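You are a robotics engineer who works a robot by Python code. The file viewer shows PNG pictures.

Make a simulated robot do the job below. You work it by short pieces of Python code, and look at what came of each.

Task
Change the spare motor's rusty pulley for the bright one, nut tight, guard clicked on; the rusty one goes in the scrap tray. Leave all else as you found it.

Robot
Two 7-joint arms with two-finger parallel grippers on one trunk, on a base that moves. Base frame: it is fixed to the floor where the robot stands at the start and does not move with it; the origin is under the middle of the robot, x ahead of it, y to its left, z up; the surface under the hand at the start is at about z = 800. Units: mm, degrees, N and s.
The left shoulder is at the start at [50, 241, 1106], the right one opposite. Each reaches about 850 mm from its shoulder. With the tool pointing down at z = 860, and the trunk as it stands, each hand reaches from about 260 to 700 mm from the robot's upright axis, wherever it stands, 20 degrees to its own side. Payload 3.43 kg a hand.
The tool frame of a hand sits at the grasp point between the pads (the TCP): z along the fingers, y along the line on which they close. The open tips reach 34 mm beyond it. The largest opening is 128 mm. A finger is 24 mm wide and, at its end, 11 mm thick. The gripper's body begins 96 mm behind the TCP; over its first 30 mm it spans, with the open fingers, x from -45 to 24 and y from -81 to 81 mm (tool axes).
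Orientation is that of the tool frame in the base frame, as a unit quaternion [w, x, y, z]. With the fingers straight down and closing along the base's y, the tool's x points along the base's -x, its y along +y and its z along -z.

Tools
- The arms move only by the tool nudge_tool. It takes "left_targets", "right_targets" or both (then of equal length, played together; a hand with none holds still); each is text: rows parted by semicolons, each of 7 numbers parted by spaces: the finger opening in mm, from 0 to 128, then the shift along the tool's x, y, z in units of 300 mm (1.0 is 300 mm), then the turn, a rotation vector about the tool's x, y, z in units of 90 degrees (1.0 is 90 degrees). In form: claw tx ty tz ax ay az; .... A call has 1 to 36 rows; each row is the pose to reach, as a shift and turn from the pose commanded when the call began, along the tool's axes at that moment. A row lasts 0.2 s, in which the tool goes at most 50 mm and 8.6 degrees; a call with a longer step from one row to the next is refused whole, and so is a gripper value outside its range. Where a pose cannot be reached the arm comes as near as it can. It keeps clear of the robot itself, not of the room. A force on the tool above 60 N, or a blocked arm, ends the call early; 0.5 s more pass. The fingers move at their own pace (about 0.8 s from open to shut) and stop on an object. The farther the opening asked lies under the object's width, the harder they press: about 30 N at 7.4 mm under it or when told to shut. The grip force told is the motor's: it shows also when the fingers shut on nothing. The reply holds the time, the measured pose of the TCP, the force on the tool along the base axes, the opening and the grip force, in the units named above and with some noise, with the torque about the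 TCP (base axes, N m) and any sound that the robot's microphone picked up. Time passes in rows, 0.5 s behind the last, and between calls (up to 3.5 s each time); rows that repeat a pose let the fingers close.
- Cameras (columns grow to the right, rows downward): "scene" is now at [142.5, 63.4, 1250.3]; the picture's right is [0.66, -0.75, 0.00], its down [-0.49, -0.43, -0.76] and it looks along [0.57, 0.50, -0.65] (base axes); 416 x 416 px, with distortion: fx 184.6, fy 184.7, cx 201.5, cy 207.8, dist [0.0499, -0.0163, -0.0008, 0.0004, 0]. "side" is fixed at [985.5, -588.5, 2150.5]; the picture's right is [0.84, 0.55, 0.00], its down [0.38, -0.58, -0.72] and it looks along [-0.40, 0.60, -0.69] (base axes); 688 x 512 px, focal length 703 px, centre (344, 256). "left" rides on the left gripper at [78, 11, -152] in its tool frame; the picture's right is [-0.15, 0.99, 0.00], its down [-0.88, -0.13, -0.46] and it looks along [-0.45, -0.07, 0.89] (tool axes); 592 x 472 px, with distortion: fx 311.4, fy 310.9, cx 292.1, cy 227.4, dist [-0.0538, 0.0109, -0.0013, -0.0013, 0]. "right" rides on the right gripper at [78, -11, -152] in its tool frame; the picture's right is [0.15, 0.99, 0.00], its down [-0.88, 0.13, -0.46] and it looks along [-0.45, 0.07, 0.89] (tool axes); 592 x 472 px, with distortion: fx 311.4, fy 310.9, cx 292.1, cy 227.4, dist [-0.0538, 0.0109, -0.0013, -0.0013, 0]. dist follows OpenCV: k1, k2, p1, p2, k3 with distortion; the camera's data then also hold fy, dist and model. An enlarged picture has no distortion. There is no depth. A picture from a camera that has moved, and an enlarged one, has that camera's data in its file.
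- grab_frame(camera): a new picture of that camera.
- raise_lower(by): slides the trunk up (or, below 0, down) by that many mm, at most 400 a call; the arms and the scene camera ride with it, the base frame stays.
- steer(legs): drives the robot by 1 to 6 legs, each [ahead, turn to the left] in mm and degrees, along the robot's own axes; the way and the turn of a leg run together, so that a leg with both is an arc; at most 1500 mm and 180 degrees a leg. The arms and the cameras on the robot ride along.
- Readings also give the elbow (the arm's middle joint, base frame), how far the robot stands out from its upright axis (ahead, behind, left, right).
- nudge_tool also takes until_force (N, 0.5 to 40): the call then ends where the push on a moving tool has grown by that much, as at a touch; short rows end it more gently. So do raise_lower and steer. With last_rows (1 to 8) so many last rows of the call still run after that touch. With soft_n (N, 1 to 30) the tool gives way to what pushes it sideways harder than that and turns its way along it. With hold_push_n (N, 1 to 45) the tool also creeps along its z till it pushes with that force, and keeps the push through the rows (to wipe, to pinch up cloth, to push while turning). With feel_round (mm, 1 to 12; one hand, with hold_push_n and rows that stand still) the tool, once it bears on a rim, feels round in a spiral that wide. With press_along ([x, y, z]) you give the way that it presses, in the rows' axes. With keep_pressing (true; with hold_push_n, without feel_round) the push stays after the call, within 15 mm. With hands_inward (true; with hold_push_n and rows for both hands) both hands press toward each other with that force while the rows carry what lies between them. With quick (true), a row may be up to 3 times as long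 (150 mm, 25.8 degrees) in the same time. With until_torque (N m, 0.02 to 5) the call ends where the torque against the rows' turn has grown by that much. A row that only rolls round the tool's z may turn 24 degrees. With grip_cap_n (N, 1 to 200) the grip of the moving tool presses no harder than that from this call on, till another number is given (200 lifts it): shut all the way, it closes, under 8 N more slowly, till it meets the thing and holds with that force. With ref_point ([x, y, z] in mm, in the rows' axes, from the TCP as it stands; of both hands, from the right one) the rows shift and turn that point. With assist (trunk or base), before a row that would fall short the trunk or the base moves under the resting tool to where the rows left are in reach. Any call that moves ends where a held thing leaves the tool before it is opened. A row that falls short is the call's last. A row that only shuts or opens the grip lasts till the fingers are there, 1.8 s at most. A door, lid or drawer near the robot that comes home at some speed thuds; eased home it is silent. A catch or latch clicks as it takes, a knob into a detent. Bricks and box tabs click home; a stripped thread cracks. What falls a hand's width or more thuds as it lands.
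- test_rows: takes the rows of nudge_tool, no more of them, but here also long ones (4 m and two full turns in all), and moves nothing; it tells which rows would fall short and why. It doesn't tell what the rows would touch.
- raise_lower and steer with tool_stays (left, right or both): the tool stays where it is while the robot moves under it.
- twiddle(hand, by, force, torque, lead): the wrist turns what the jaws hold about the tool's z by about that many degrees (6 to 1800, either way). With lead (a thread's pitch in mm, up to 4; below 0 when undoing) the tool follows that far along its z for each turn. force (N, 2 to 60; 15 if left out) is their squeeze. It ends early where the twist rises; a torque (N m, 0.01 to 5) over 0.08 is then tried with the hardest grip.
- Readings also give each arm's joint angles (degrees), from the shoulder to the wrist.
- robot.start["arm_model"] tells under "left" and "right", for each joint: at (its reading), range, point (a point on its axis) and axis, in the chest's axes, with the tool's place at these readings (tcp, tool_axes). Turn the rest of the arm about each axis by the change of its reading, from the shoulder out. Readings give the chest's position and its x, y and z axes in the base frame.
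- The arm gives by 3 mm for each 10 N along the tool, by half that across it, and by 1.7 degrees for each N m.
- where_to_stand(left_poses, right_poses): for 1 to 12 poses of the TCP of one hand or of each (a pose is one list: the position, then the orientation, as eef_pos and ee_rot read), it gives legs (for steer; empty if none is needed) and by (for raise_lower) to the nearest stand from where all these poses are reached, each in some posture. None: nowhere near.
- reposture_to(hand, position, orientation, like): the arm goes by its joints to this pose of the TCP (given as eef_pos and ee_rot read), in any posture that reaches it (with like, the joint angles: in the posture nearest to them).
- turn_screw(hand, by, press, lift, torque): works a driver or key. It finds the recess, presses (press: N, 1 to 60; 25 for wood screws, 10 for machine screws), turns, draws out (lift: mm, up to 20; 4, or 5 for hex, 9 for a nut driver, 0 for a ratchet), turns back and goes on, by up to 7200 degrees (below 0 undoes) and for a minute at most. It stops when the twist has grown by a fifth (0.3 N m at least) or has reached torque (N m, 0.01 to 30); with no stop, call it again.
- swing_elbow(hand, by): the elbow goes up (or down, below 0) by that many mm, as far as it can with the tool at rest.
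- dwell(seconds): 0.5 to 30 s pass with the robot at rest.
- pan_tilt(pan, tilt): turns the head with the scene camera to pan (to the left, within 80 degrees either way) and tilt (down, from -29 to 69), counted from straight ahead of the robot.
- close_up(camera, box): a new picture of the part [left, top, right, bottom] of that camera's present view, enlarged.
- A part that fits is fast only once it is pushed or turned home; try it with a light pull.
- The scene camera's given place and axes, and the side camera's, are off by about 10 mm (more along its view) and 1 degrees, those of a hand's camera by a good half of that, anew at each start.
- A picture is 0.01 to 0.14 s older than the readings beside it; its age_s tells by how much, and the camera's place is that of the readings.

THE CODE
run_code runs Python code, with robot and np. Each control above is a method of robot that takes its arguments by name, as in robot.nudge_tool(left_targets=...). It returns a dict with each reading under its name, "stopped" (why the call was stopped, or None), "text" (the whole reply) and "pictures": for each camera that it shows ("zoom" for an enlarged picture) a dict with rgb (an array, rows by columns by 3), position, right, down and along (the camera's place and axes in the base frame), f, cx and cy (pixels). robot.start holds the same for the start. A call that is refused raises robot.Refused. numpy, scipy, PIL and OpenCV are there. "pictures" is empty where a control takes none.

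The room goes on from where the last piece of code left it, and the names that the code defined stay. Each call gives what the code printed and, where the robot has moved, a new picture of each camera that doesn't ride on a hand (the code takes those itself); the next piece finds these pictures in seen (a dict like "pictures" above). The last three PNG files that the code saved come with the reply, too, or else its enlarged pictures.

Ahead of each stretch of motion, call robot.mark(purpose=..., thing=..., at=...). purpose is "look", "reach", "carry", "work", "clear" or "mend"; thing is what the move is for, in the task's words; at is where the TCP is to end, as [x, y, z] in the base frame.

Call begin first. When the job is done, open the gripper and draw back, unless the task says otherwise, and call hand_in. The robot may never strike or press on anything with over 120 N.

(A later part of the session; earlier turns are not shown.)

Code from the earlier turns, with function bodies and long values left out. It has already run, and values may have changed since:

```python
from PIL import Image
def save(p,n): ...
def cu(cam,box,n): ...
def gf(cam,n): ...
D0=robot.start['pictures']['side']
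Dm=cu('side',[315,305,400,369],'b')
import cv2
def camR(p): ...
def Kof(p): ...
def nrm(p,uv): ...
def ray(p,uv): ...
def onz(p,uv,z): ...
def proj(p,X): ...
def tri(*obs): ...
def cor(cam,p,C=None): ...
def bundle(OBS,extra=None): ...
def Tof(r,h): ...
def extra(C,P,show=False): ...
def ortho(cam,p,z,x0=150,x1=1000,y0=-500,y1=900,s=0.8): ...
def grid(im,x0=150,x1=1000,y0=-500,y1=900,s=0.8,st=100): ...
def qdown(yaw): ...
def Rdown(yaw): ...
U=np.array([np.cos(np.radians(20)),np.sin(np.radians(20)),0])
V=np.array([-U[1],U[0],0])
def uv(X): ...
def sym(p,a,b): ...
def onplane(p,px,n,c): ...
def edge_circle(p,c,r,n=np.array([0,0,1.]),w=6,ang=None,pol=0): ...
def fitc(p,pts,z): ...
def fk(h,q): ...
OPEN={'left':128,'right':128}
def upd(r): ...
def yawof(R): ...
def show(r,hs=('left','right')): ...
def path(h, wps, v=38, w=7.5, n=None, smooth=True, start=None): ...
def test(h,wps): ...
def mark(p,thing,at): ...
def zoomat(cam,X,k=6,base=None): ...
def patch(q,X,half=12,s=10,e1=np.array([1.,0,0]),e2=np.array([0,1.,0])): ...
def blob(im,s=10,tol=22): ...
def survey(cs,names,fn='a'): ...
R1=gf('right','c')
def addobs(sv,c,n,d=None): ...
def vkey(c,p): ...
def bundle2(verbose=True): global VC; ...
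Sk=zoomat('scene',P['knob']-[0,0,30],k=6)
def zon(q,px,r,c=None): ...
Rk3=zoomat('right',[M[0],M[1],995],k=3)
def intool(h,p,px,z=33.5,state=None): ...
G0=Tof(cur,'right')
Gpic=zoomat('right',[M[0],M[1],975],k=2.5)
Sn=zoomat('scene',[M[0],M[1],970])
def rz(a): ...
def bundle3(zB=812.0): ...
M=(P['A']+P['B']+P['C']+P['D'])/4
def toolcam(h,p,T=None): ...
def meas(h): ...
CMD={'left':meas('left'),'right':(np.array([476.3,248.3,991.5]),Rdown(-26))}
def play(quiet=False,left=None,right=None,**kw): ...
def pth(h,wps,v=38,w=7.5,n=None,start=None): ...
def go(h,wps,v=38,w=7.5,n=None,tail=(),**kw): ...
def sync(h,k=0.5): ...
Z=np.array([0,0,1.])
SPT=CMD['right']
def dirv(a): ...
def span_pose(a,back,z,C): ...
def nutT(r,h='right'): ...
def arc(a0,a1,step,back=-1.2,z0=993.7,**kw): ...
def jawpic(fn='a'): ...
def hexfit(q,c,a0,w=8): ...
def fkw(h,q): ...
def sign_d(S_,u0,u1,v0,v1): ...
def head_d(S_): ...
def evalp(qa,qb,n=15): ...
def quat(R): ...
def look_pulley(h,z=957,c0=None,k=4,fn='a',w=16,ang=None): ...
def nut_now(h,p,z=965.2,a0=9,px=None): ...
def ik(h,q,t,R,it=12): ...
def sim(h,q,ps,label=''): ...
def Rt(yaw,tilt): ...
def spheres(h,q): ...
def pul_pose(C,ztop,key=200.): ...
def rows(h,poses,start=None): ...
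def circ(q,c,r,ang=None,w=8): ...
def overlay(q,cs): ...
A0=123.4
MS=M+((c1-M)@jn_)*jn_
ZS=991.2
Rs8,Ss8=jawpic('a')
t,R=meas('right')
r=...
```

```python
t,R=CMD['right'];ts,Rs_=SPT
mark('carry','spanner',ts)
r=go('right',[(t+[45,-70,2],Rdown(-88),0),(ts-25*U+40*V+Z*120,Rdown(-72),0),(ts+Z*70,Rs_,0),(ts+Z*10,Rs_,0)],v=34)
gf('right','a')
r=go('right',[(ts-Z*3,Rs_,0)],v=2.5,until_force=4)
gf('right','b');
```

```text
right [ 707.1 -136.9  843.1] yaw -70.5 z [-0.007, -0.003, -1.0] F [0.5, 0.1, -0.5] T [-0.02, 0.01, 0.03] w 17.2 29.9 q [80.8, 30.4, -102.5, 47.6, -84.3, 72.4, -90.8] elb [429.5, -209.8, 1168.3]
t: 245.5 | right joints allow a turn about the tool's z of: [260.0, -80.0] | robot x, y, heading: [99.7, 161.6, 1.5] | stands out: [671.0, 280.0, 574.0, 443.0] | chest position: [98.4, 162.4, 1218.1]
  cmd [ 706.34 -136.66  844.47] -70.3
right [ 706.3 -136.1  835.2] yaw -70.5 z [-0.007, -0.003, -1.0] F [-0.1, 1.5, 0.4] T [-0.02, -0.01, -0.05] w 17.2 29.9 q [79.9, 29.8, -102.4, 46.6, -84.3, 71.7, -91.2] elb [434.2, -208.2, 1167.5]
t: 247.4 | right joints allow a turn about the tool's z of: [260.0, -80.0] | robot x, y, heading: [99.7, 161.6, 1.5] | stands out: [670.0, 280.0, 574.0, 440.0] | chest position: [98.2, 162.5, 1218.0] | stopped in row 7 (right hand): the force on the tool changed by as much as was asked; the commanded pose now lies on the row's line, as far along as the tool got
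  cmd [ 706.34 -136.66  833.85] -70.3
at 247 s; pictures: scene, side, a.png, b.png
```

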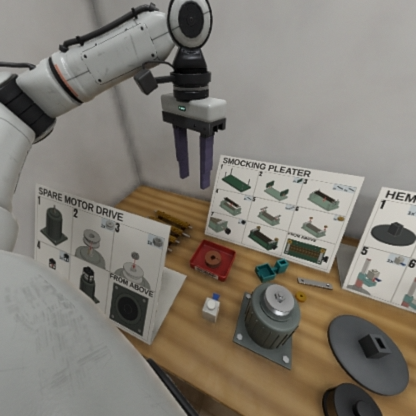

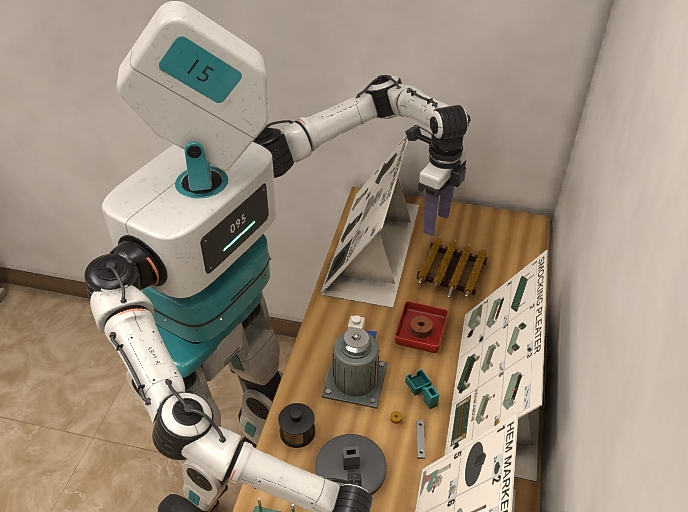

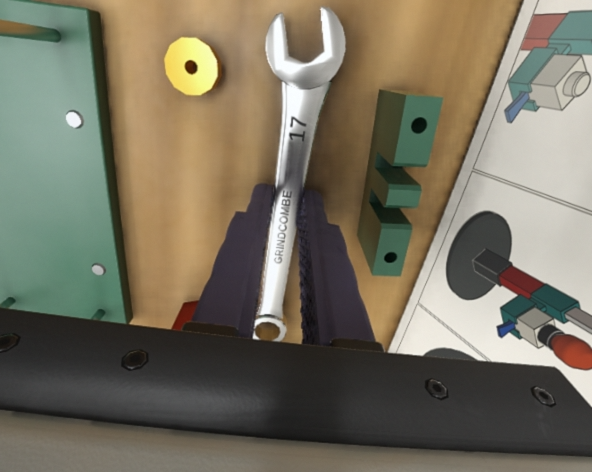

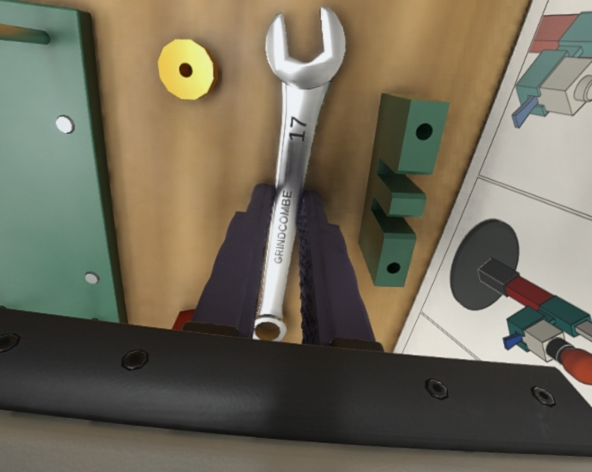

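```python
t,R=CMD['right'];OPEN['right']=30;GG=np.array([443.3,60.5,0])
mark('reach','guard',GG+Z*890)
ps=[(t,R,30)]+pth('right',[(t+Z*35,None,30),(t+Z*95-8*U,Rdown(-62),30),(GG+[40,-30,965],Rdown(5),44),(GG+Z*925,Rdown(20),44),(GG+Z*896,None,44)],v=38,w=8)
r=play(right=ps);sync('right',.6)
Gq=zoomat('right',GG+Z*855,k=2.5);save(Gq,'a');q=toolcam('right',Gq,CMD['right'])
GA=np.r_[-15:55:3,150:250:3]
for z in (852,854,856): print(z,circ(q,GG+Z*z,38.7,GA,w=10))
qq=toolcam('right',Gpic,G0)
for z in (979,981): print('at first grip',z,circ(qq,G0[0]*[1,1,0]+Z*z,38.7,GA,w=10),G0[0])
qt=toolcam('right',Rk3);print(onz(qt,(189,163),33.6),onz(qt,(416,195),33.6))
gf('right','b');save(zoomat('side',M+Z*950),'c')
```

```text
right [441.8  60.2 896.8] yaw 19.9 z [-0.006, -0.003, -1.0] F [-0.7, 0.0, -0.7] T [-0.01, 0.0, -0.01] w 44.3 0.1 q [89.0, 34.5, -106.4, 121.9, -99.5, 76.2, -109.8] elb [424.3, -229.7, 1207.2]
t: 251.5 | right joints allow a turn about the tool's z of: [290.0, -60.0] | robot x, y, heading: [99.7, 161.6, 1.5] | stands out: [473.0, 280.0, 574.0, 466.0] | chest position: [98.3, 162.5, 1218.6]
  cmd [443.3  60.5 896. ] 20.0
  sync [-0.84 -0.13  0.9 ] [-0.17  0.33 -0.01]
852 [446.27  61.41  39.44   0.07]
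854 [445.61  60.86  39.08   0.07]
856 [444.4   60.24  39.16   0.09]
at first grip 979 [476.4  245.57  38.9    0.07] [ 474.9  246.  1024.6]
at first grip 981 [475.64 245.25  38.48   0.09] [ 474.9  246.  1024.6]
[ 12.51 -24.36  33.6 ] [12.71 22.58 33.6 ]
at 252 s; pictures: scene, side, a.png, b.png, c.png
```

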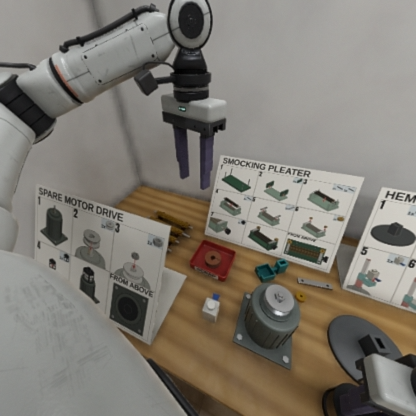

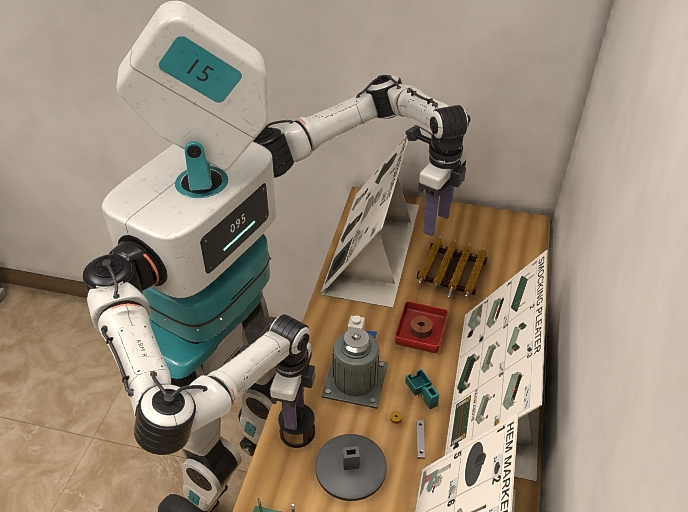

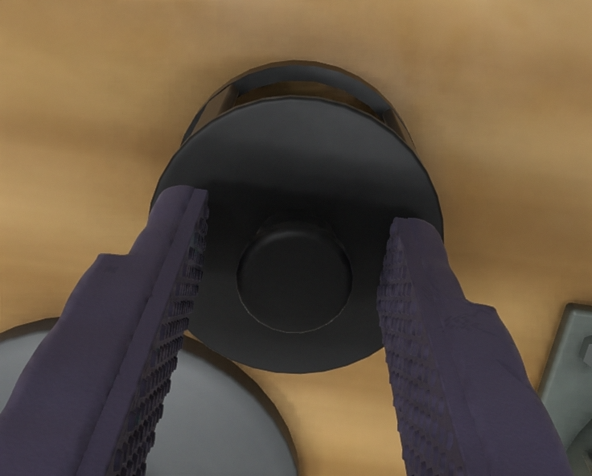

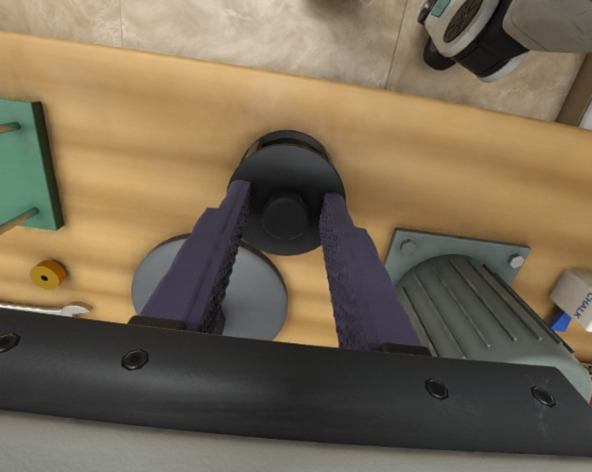

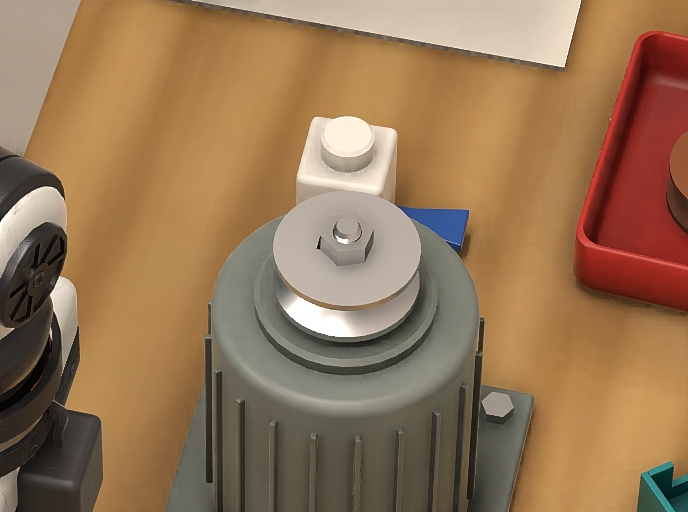

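```python
g=np.array([445.6,61.7,891.8]);R=Rdown(20)
r=play(right=[(g,R,42),(g,R,38),(g,R,38),(g,R,0),(g,R,0)])
BG=[170,110,400,294];Gq0=robot.close_up(camera='right',box=BG)['pictures']['zoom'];GH=CMD['right']
MG=np.array([476.0,247.3,0])
mark('carry','guard',MG+Z*1018)
r=go('right',[(g+Z*50,None,0),(g+[3,15,165],None,0),(MG+[-8,-60,1084],None,0),(MG+Z*1074,None,0),(MG+Z*1055,None,0),(MG+Z*1031,None,0)],v=30);sync('right',.5)
Gq1=robot.close_up(camera='right',box=BG)['pictures']['zoom'];Dq=zoomat('side',M+Z*965);Sq=zoomat('scene',M+Z*965)
Image.fromarray(np.hstack([Gq0['rgb'],Gq1['rgb']])).save('a.png');save(Dq,'b');save(Sq,'c')
DA=np.r_[10:85:3,165:235:3];SA=np.r_[70:130:3,150:250:3]
print('side seated',circ(cor('side',Dm),M+Z*980,38.7,DA,w=5),'now',circ(cor('side',Dq),M+Z*993,38.7,DA,w=8))
print('scene seated',circ(cor('scene',Sk),M+Z*980,38.7,SA,w=5),'now',circ(cor('scene',Sq),M+Z*993,38.7,SA,w=8))
```

```text
right [444.6  61.9 891.4] yaw 19.9 z [0.001, 0.004, -1.0] F [0.0, -0.1, -0.1] T [0.02, -0.01, 0.02] w 26.1 30.0 q [88.4, 34.4, -106.7, 121.2, -100.6, 75.4, -110.0] elb [425.6, -228.3, 1206.2]
t: 253.2 | right joints allow a turn about the tool's z of: [290.0, -60.0] | robot x, y, heading: [99.7, 161.6, 1.5] | stands out: [472.0, 280.0, 574.0, 465.0] | chest position: [98.3, 162.5, 1218.6]
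  cmd [445.6  61.7 891.8] 20.0
right [ 476.9  248.3 1032.8] yaw 19.9 z [-0.002, 0.002, -1.0] F [0.0, 0.3, -0.2] T [0.0, 0.03, -0.02] w 26.1 30.3 q [102.3, 0.8, -93.9, 90.0, -77.7, 86.2, -110.0] elb [456.8, -50.6, 1282.0]
t: 256.4 | right joints allow a turn about the tool's z of: [300.0, -60.0] | robot x, y, heading: [99.7, 161.6, 1.5] | stands out: [472.0, 280.0, 574.0, 293.0] | chest position: [98.3, 162.5, 1217.9]
  cmd [ 476.   247.3 1031. ] 20.0
  sync [1.18 0.83 0.92] [ 0.1   0.12 -0.05]
side seated [476.42 246.75  39.04   0.07] now [474.89 247.61  39.11   0.08]
scene seated [475.18 247.51  38.81   0.1 ] now [476.31 246.74  39.     0.08]
at 256 s; pictures: scene, side, a.png, b.png, c.png
```

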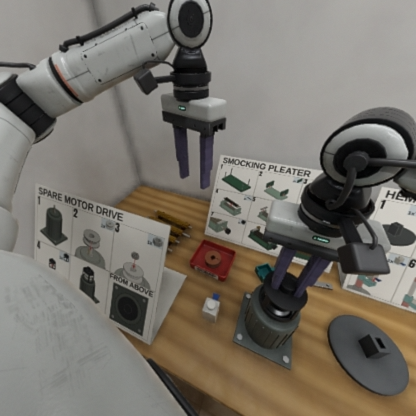

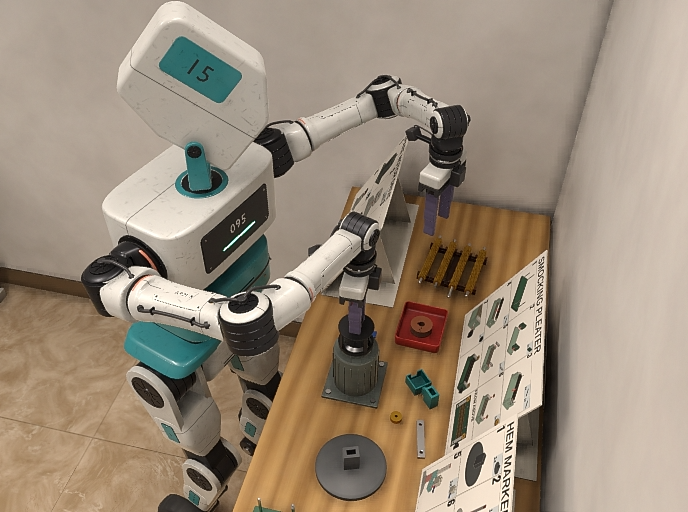

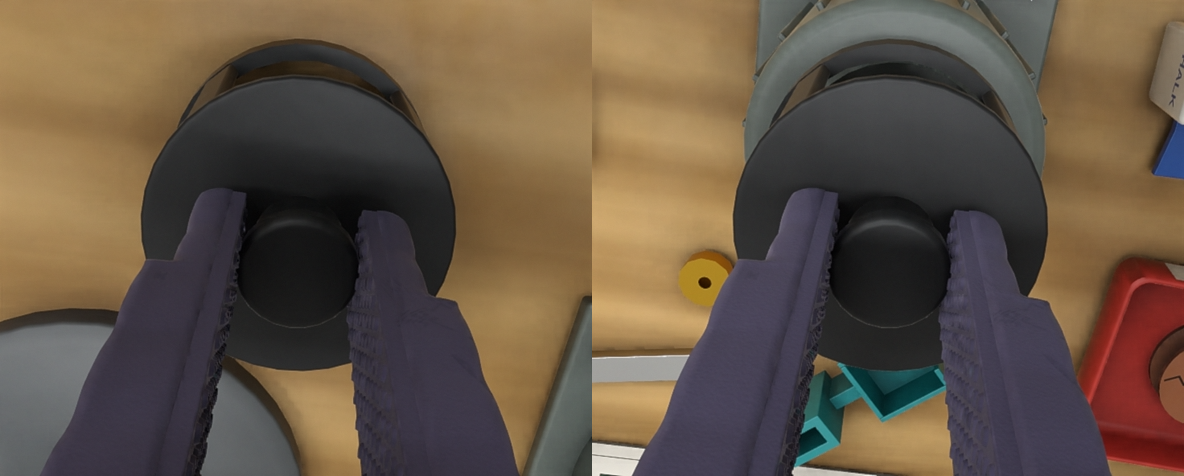

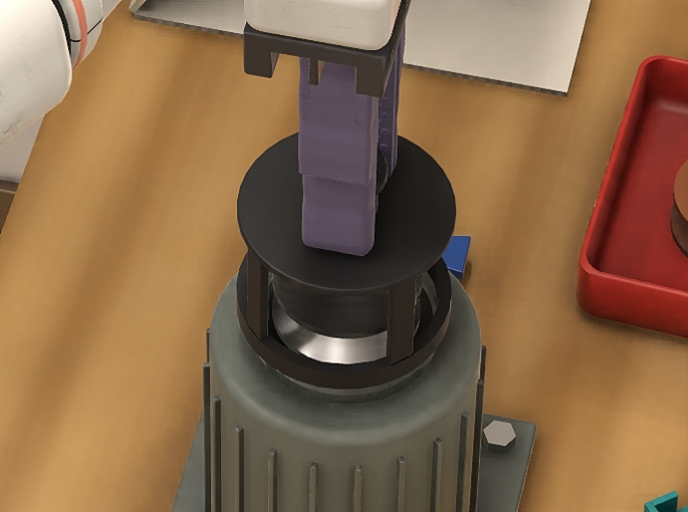

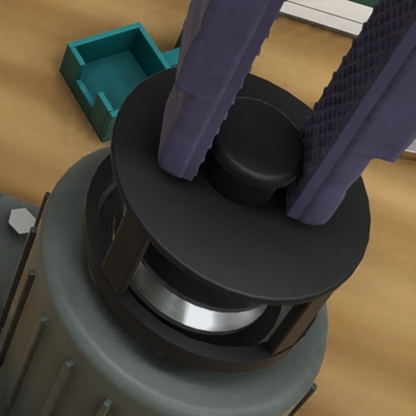

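```python
t,R=CMD['right'];g=t+[.45,.85,0];R=Rdown(20)
mark('work','guard',g-Z*15.3)
r=go('right',[(g-Z*4,R,0),(g-Z*25,R,0)],v=2.5,until_force=28)
def guard_pos():
    Dq=zoomat('side',M+Z*965);Sq=zoomat('scene',M+Z*965);save(Dq,'b');save(Sq,'c')
    print('side',circ(cor('side',Dq),M+Z*980,38.7,DA,w=8)[:2]-[476.42,246.75],'scene',circ(cor('scene',Sq),M+Z*980,38.7,SA,w=8)[:2]-[475.18,247.51])
guard_pos();save(robot.close_up(camera='right',box=BG)['pictures']['zoom'],'a')
```

```text
right [ 476.8  247.5 1016.4] yaw 20.0 z [0.005, 0.005, -1.0] F [-0.9, -2.6, 22.4] T [-0.08, 0.07, 0.01] w 26.1 30.0 q [100.8, 0.6, -95.1, 90.0, -79.3, 84.9, -109.8] elb [458.3, -50.8, 1275.5]
t: 259.1 | right joints allow a turn about the tool's z of: [300.0, -60.0] | robot x, y, heading: [99.7, 161.6, 1.5] | stands out: [471.0, 280.0, 573.0, 294.0] | chest position: [96.5, 161.9, 1217.8] | heard: snap
  cmd [ 477.04  248.56 1006.46] 20.0
side [-0.04  0.  ] scene [-1.94 -0.22]
at 259 s; pictures: scene, side, b.png, c.png, a.png
```

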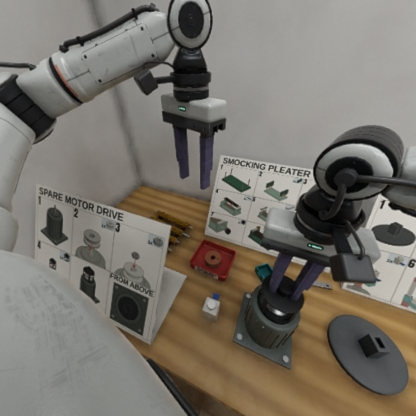

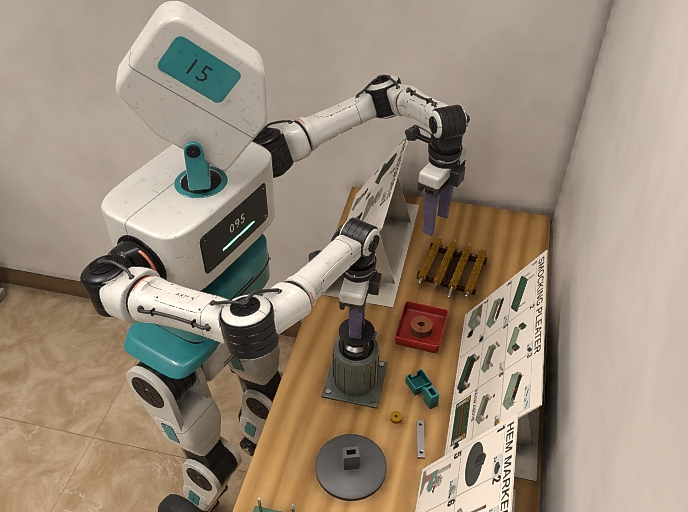

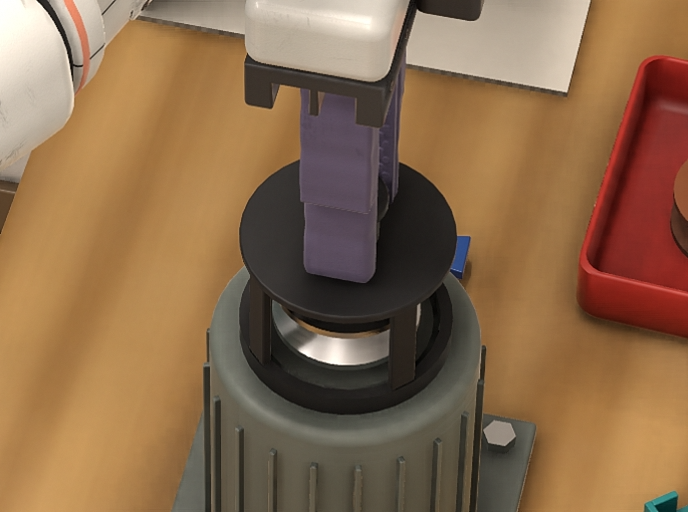

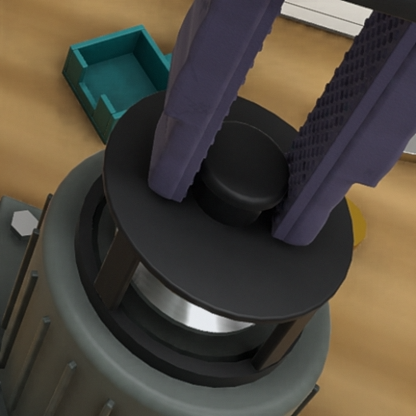

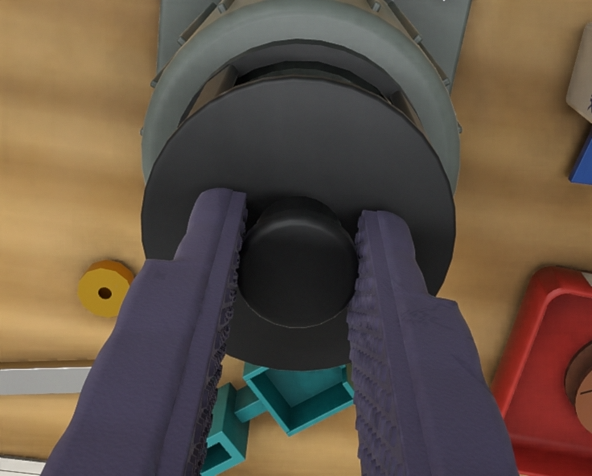

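```python
t,R=CMD['right']
mark('work','guard',t+Z*12)
r=go('right',[(t+Z*12,R,0)],v=3,tail=(0,))
guard_pos()
```

```text
right [ 476.9  247.5 1016.4] yaw 19.9 z [-0.001, 0.004, -1.0] F [-0.6, -0.6, -7.0] T [0.09, -0.02, -0.02] w 26.1 30.4 q [100.9, 0.7, -95.0, 90.3, -79.1, 85.0, -109.7] elb [458.3, -50.8, 1275.5]
t: 260.4 | right joints allow a turn about the tool's z of: [300.0, -60.0] | robot x, y, heading: [99.7, 161.6, 1.5] | stands out: [473.0, 280.0, 574.0, 293.0] | chest position: [97.7, 161.1, 1217.0]
  cmd [ 477.04  248.56 1018.46] 20.0
side [-0.07  0.04] scene [-1.64 -0.02]
at 260 s; pictures: scene, side, b.png, c.png
```

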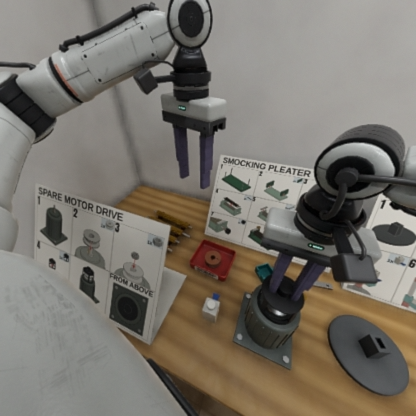

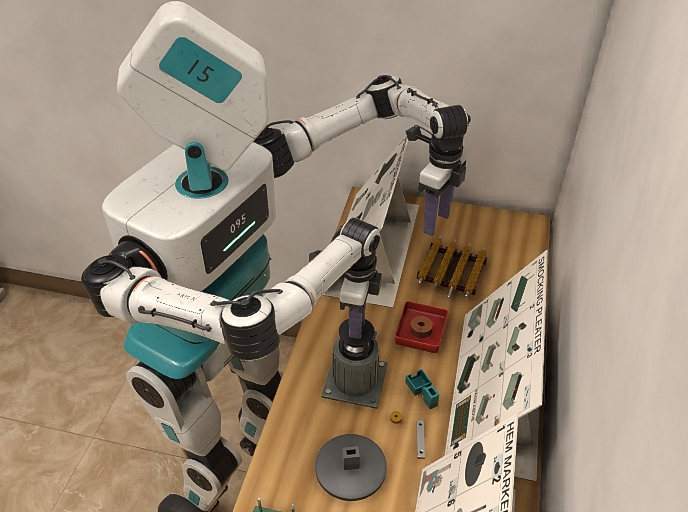

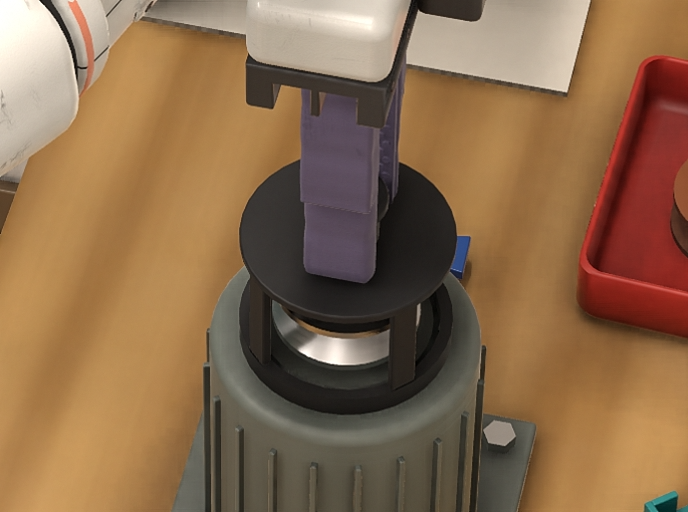

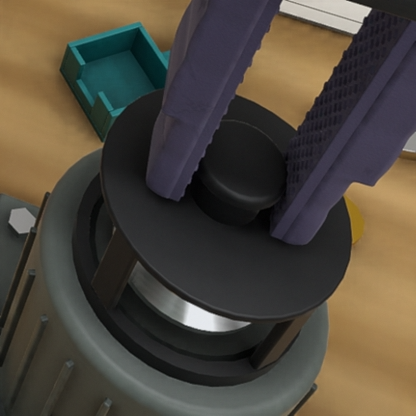

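```python
t,R=CMD['right'];OPEN['right']=55;E=np.array([470,70,1150.])
mark('clear','guard',E)
r=play(right=[(t,R,55)]+pth('right',[(t+Z*45,None,70),(E,None,100)],v=38))
guard_pos()
D9=robot.grab_frame(camera='side')['pictures']['side']
Image.fromarray(cv2.resize(np.hstack([D0['rgb'][110:,230:570],D9['rgb'][110:,230:570]]),None,fx=2,fy=2)).save('a.png')
R9=robot.grab_frame(camera='right')['pictures']['right']
Image.fromarray(np.vstack([grid(ortho('right',p,803,x0=350,x1=900),x0=350,x1=900) for p in (R1,R9)])).save('c.png')
```

```text
right [ 471.6   69.8 1149.5] yaw 20.0 z [-0.001, 0.004, -1.0] F [-0.4, 0.5, -0.3] T [0.01, 0.0, 0.0] w 100.0 0.0 q [111.3, 32.3, -82.7, 109.4, -66.4, 100.8, -117.9] elb [412.2, -216.4, 1318.5]
t: 263.8 | right joints allow a turn about the tool's z of: [330.0, -60.0] | robot x, y, heading: [99.7, 161.6, 1.5] | stands out: [472.0, 280.0, 574.0, 450.0] | chest position: [97.5, 161.9, 1218.8]
  cmd [ 470.   70. 1150.] 20.0
side [-0.02  0.02] scene [-1.66  0.08]
at 264 s; pictures: scene, side, b.png, a.png, c.png
```

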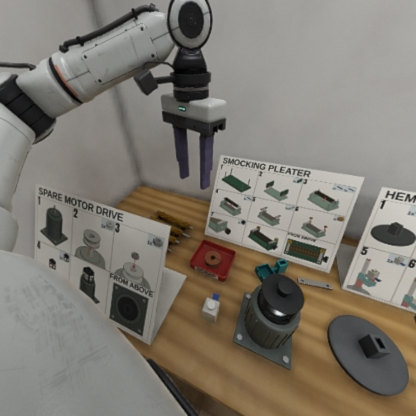

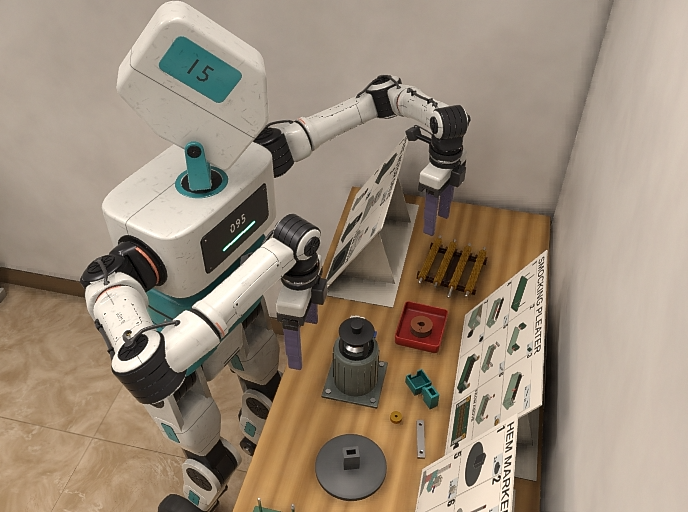

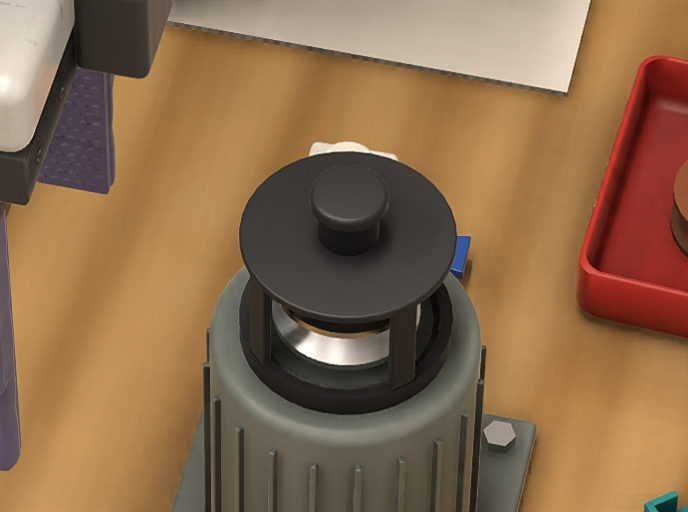

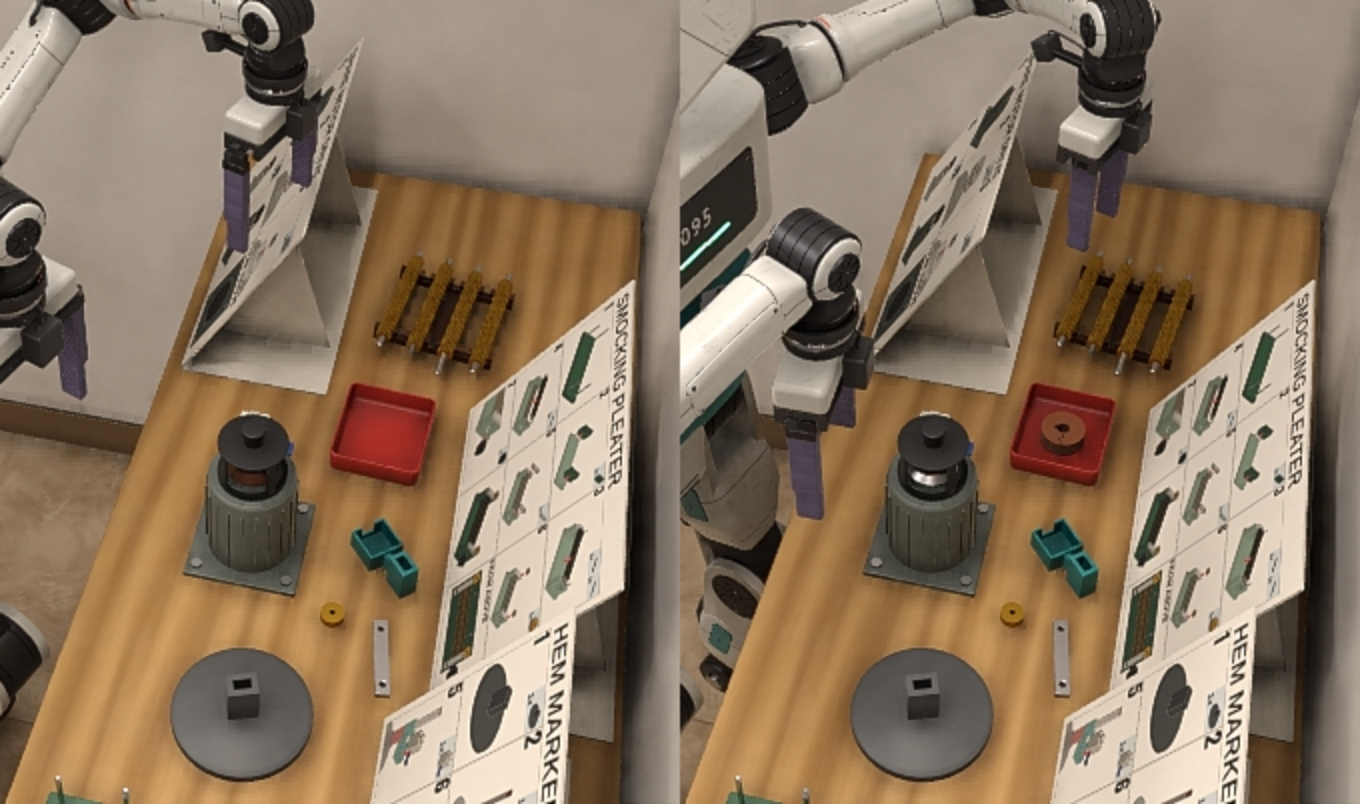

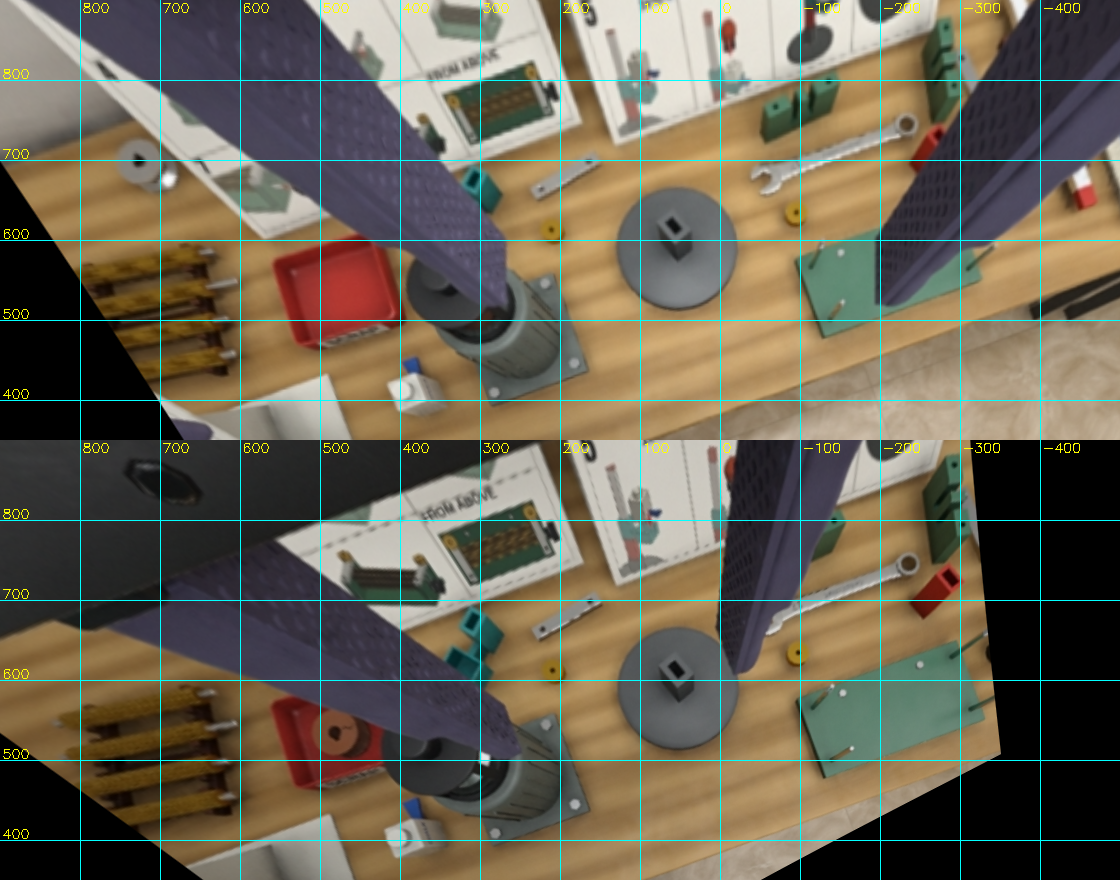

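Request:
hand_in()

```text
Handed in.
```

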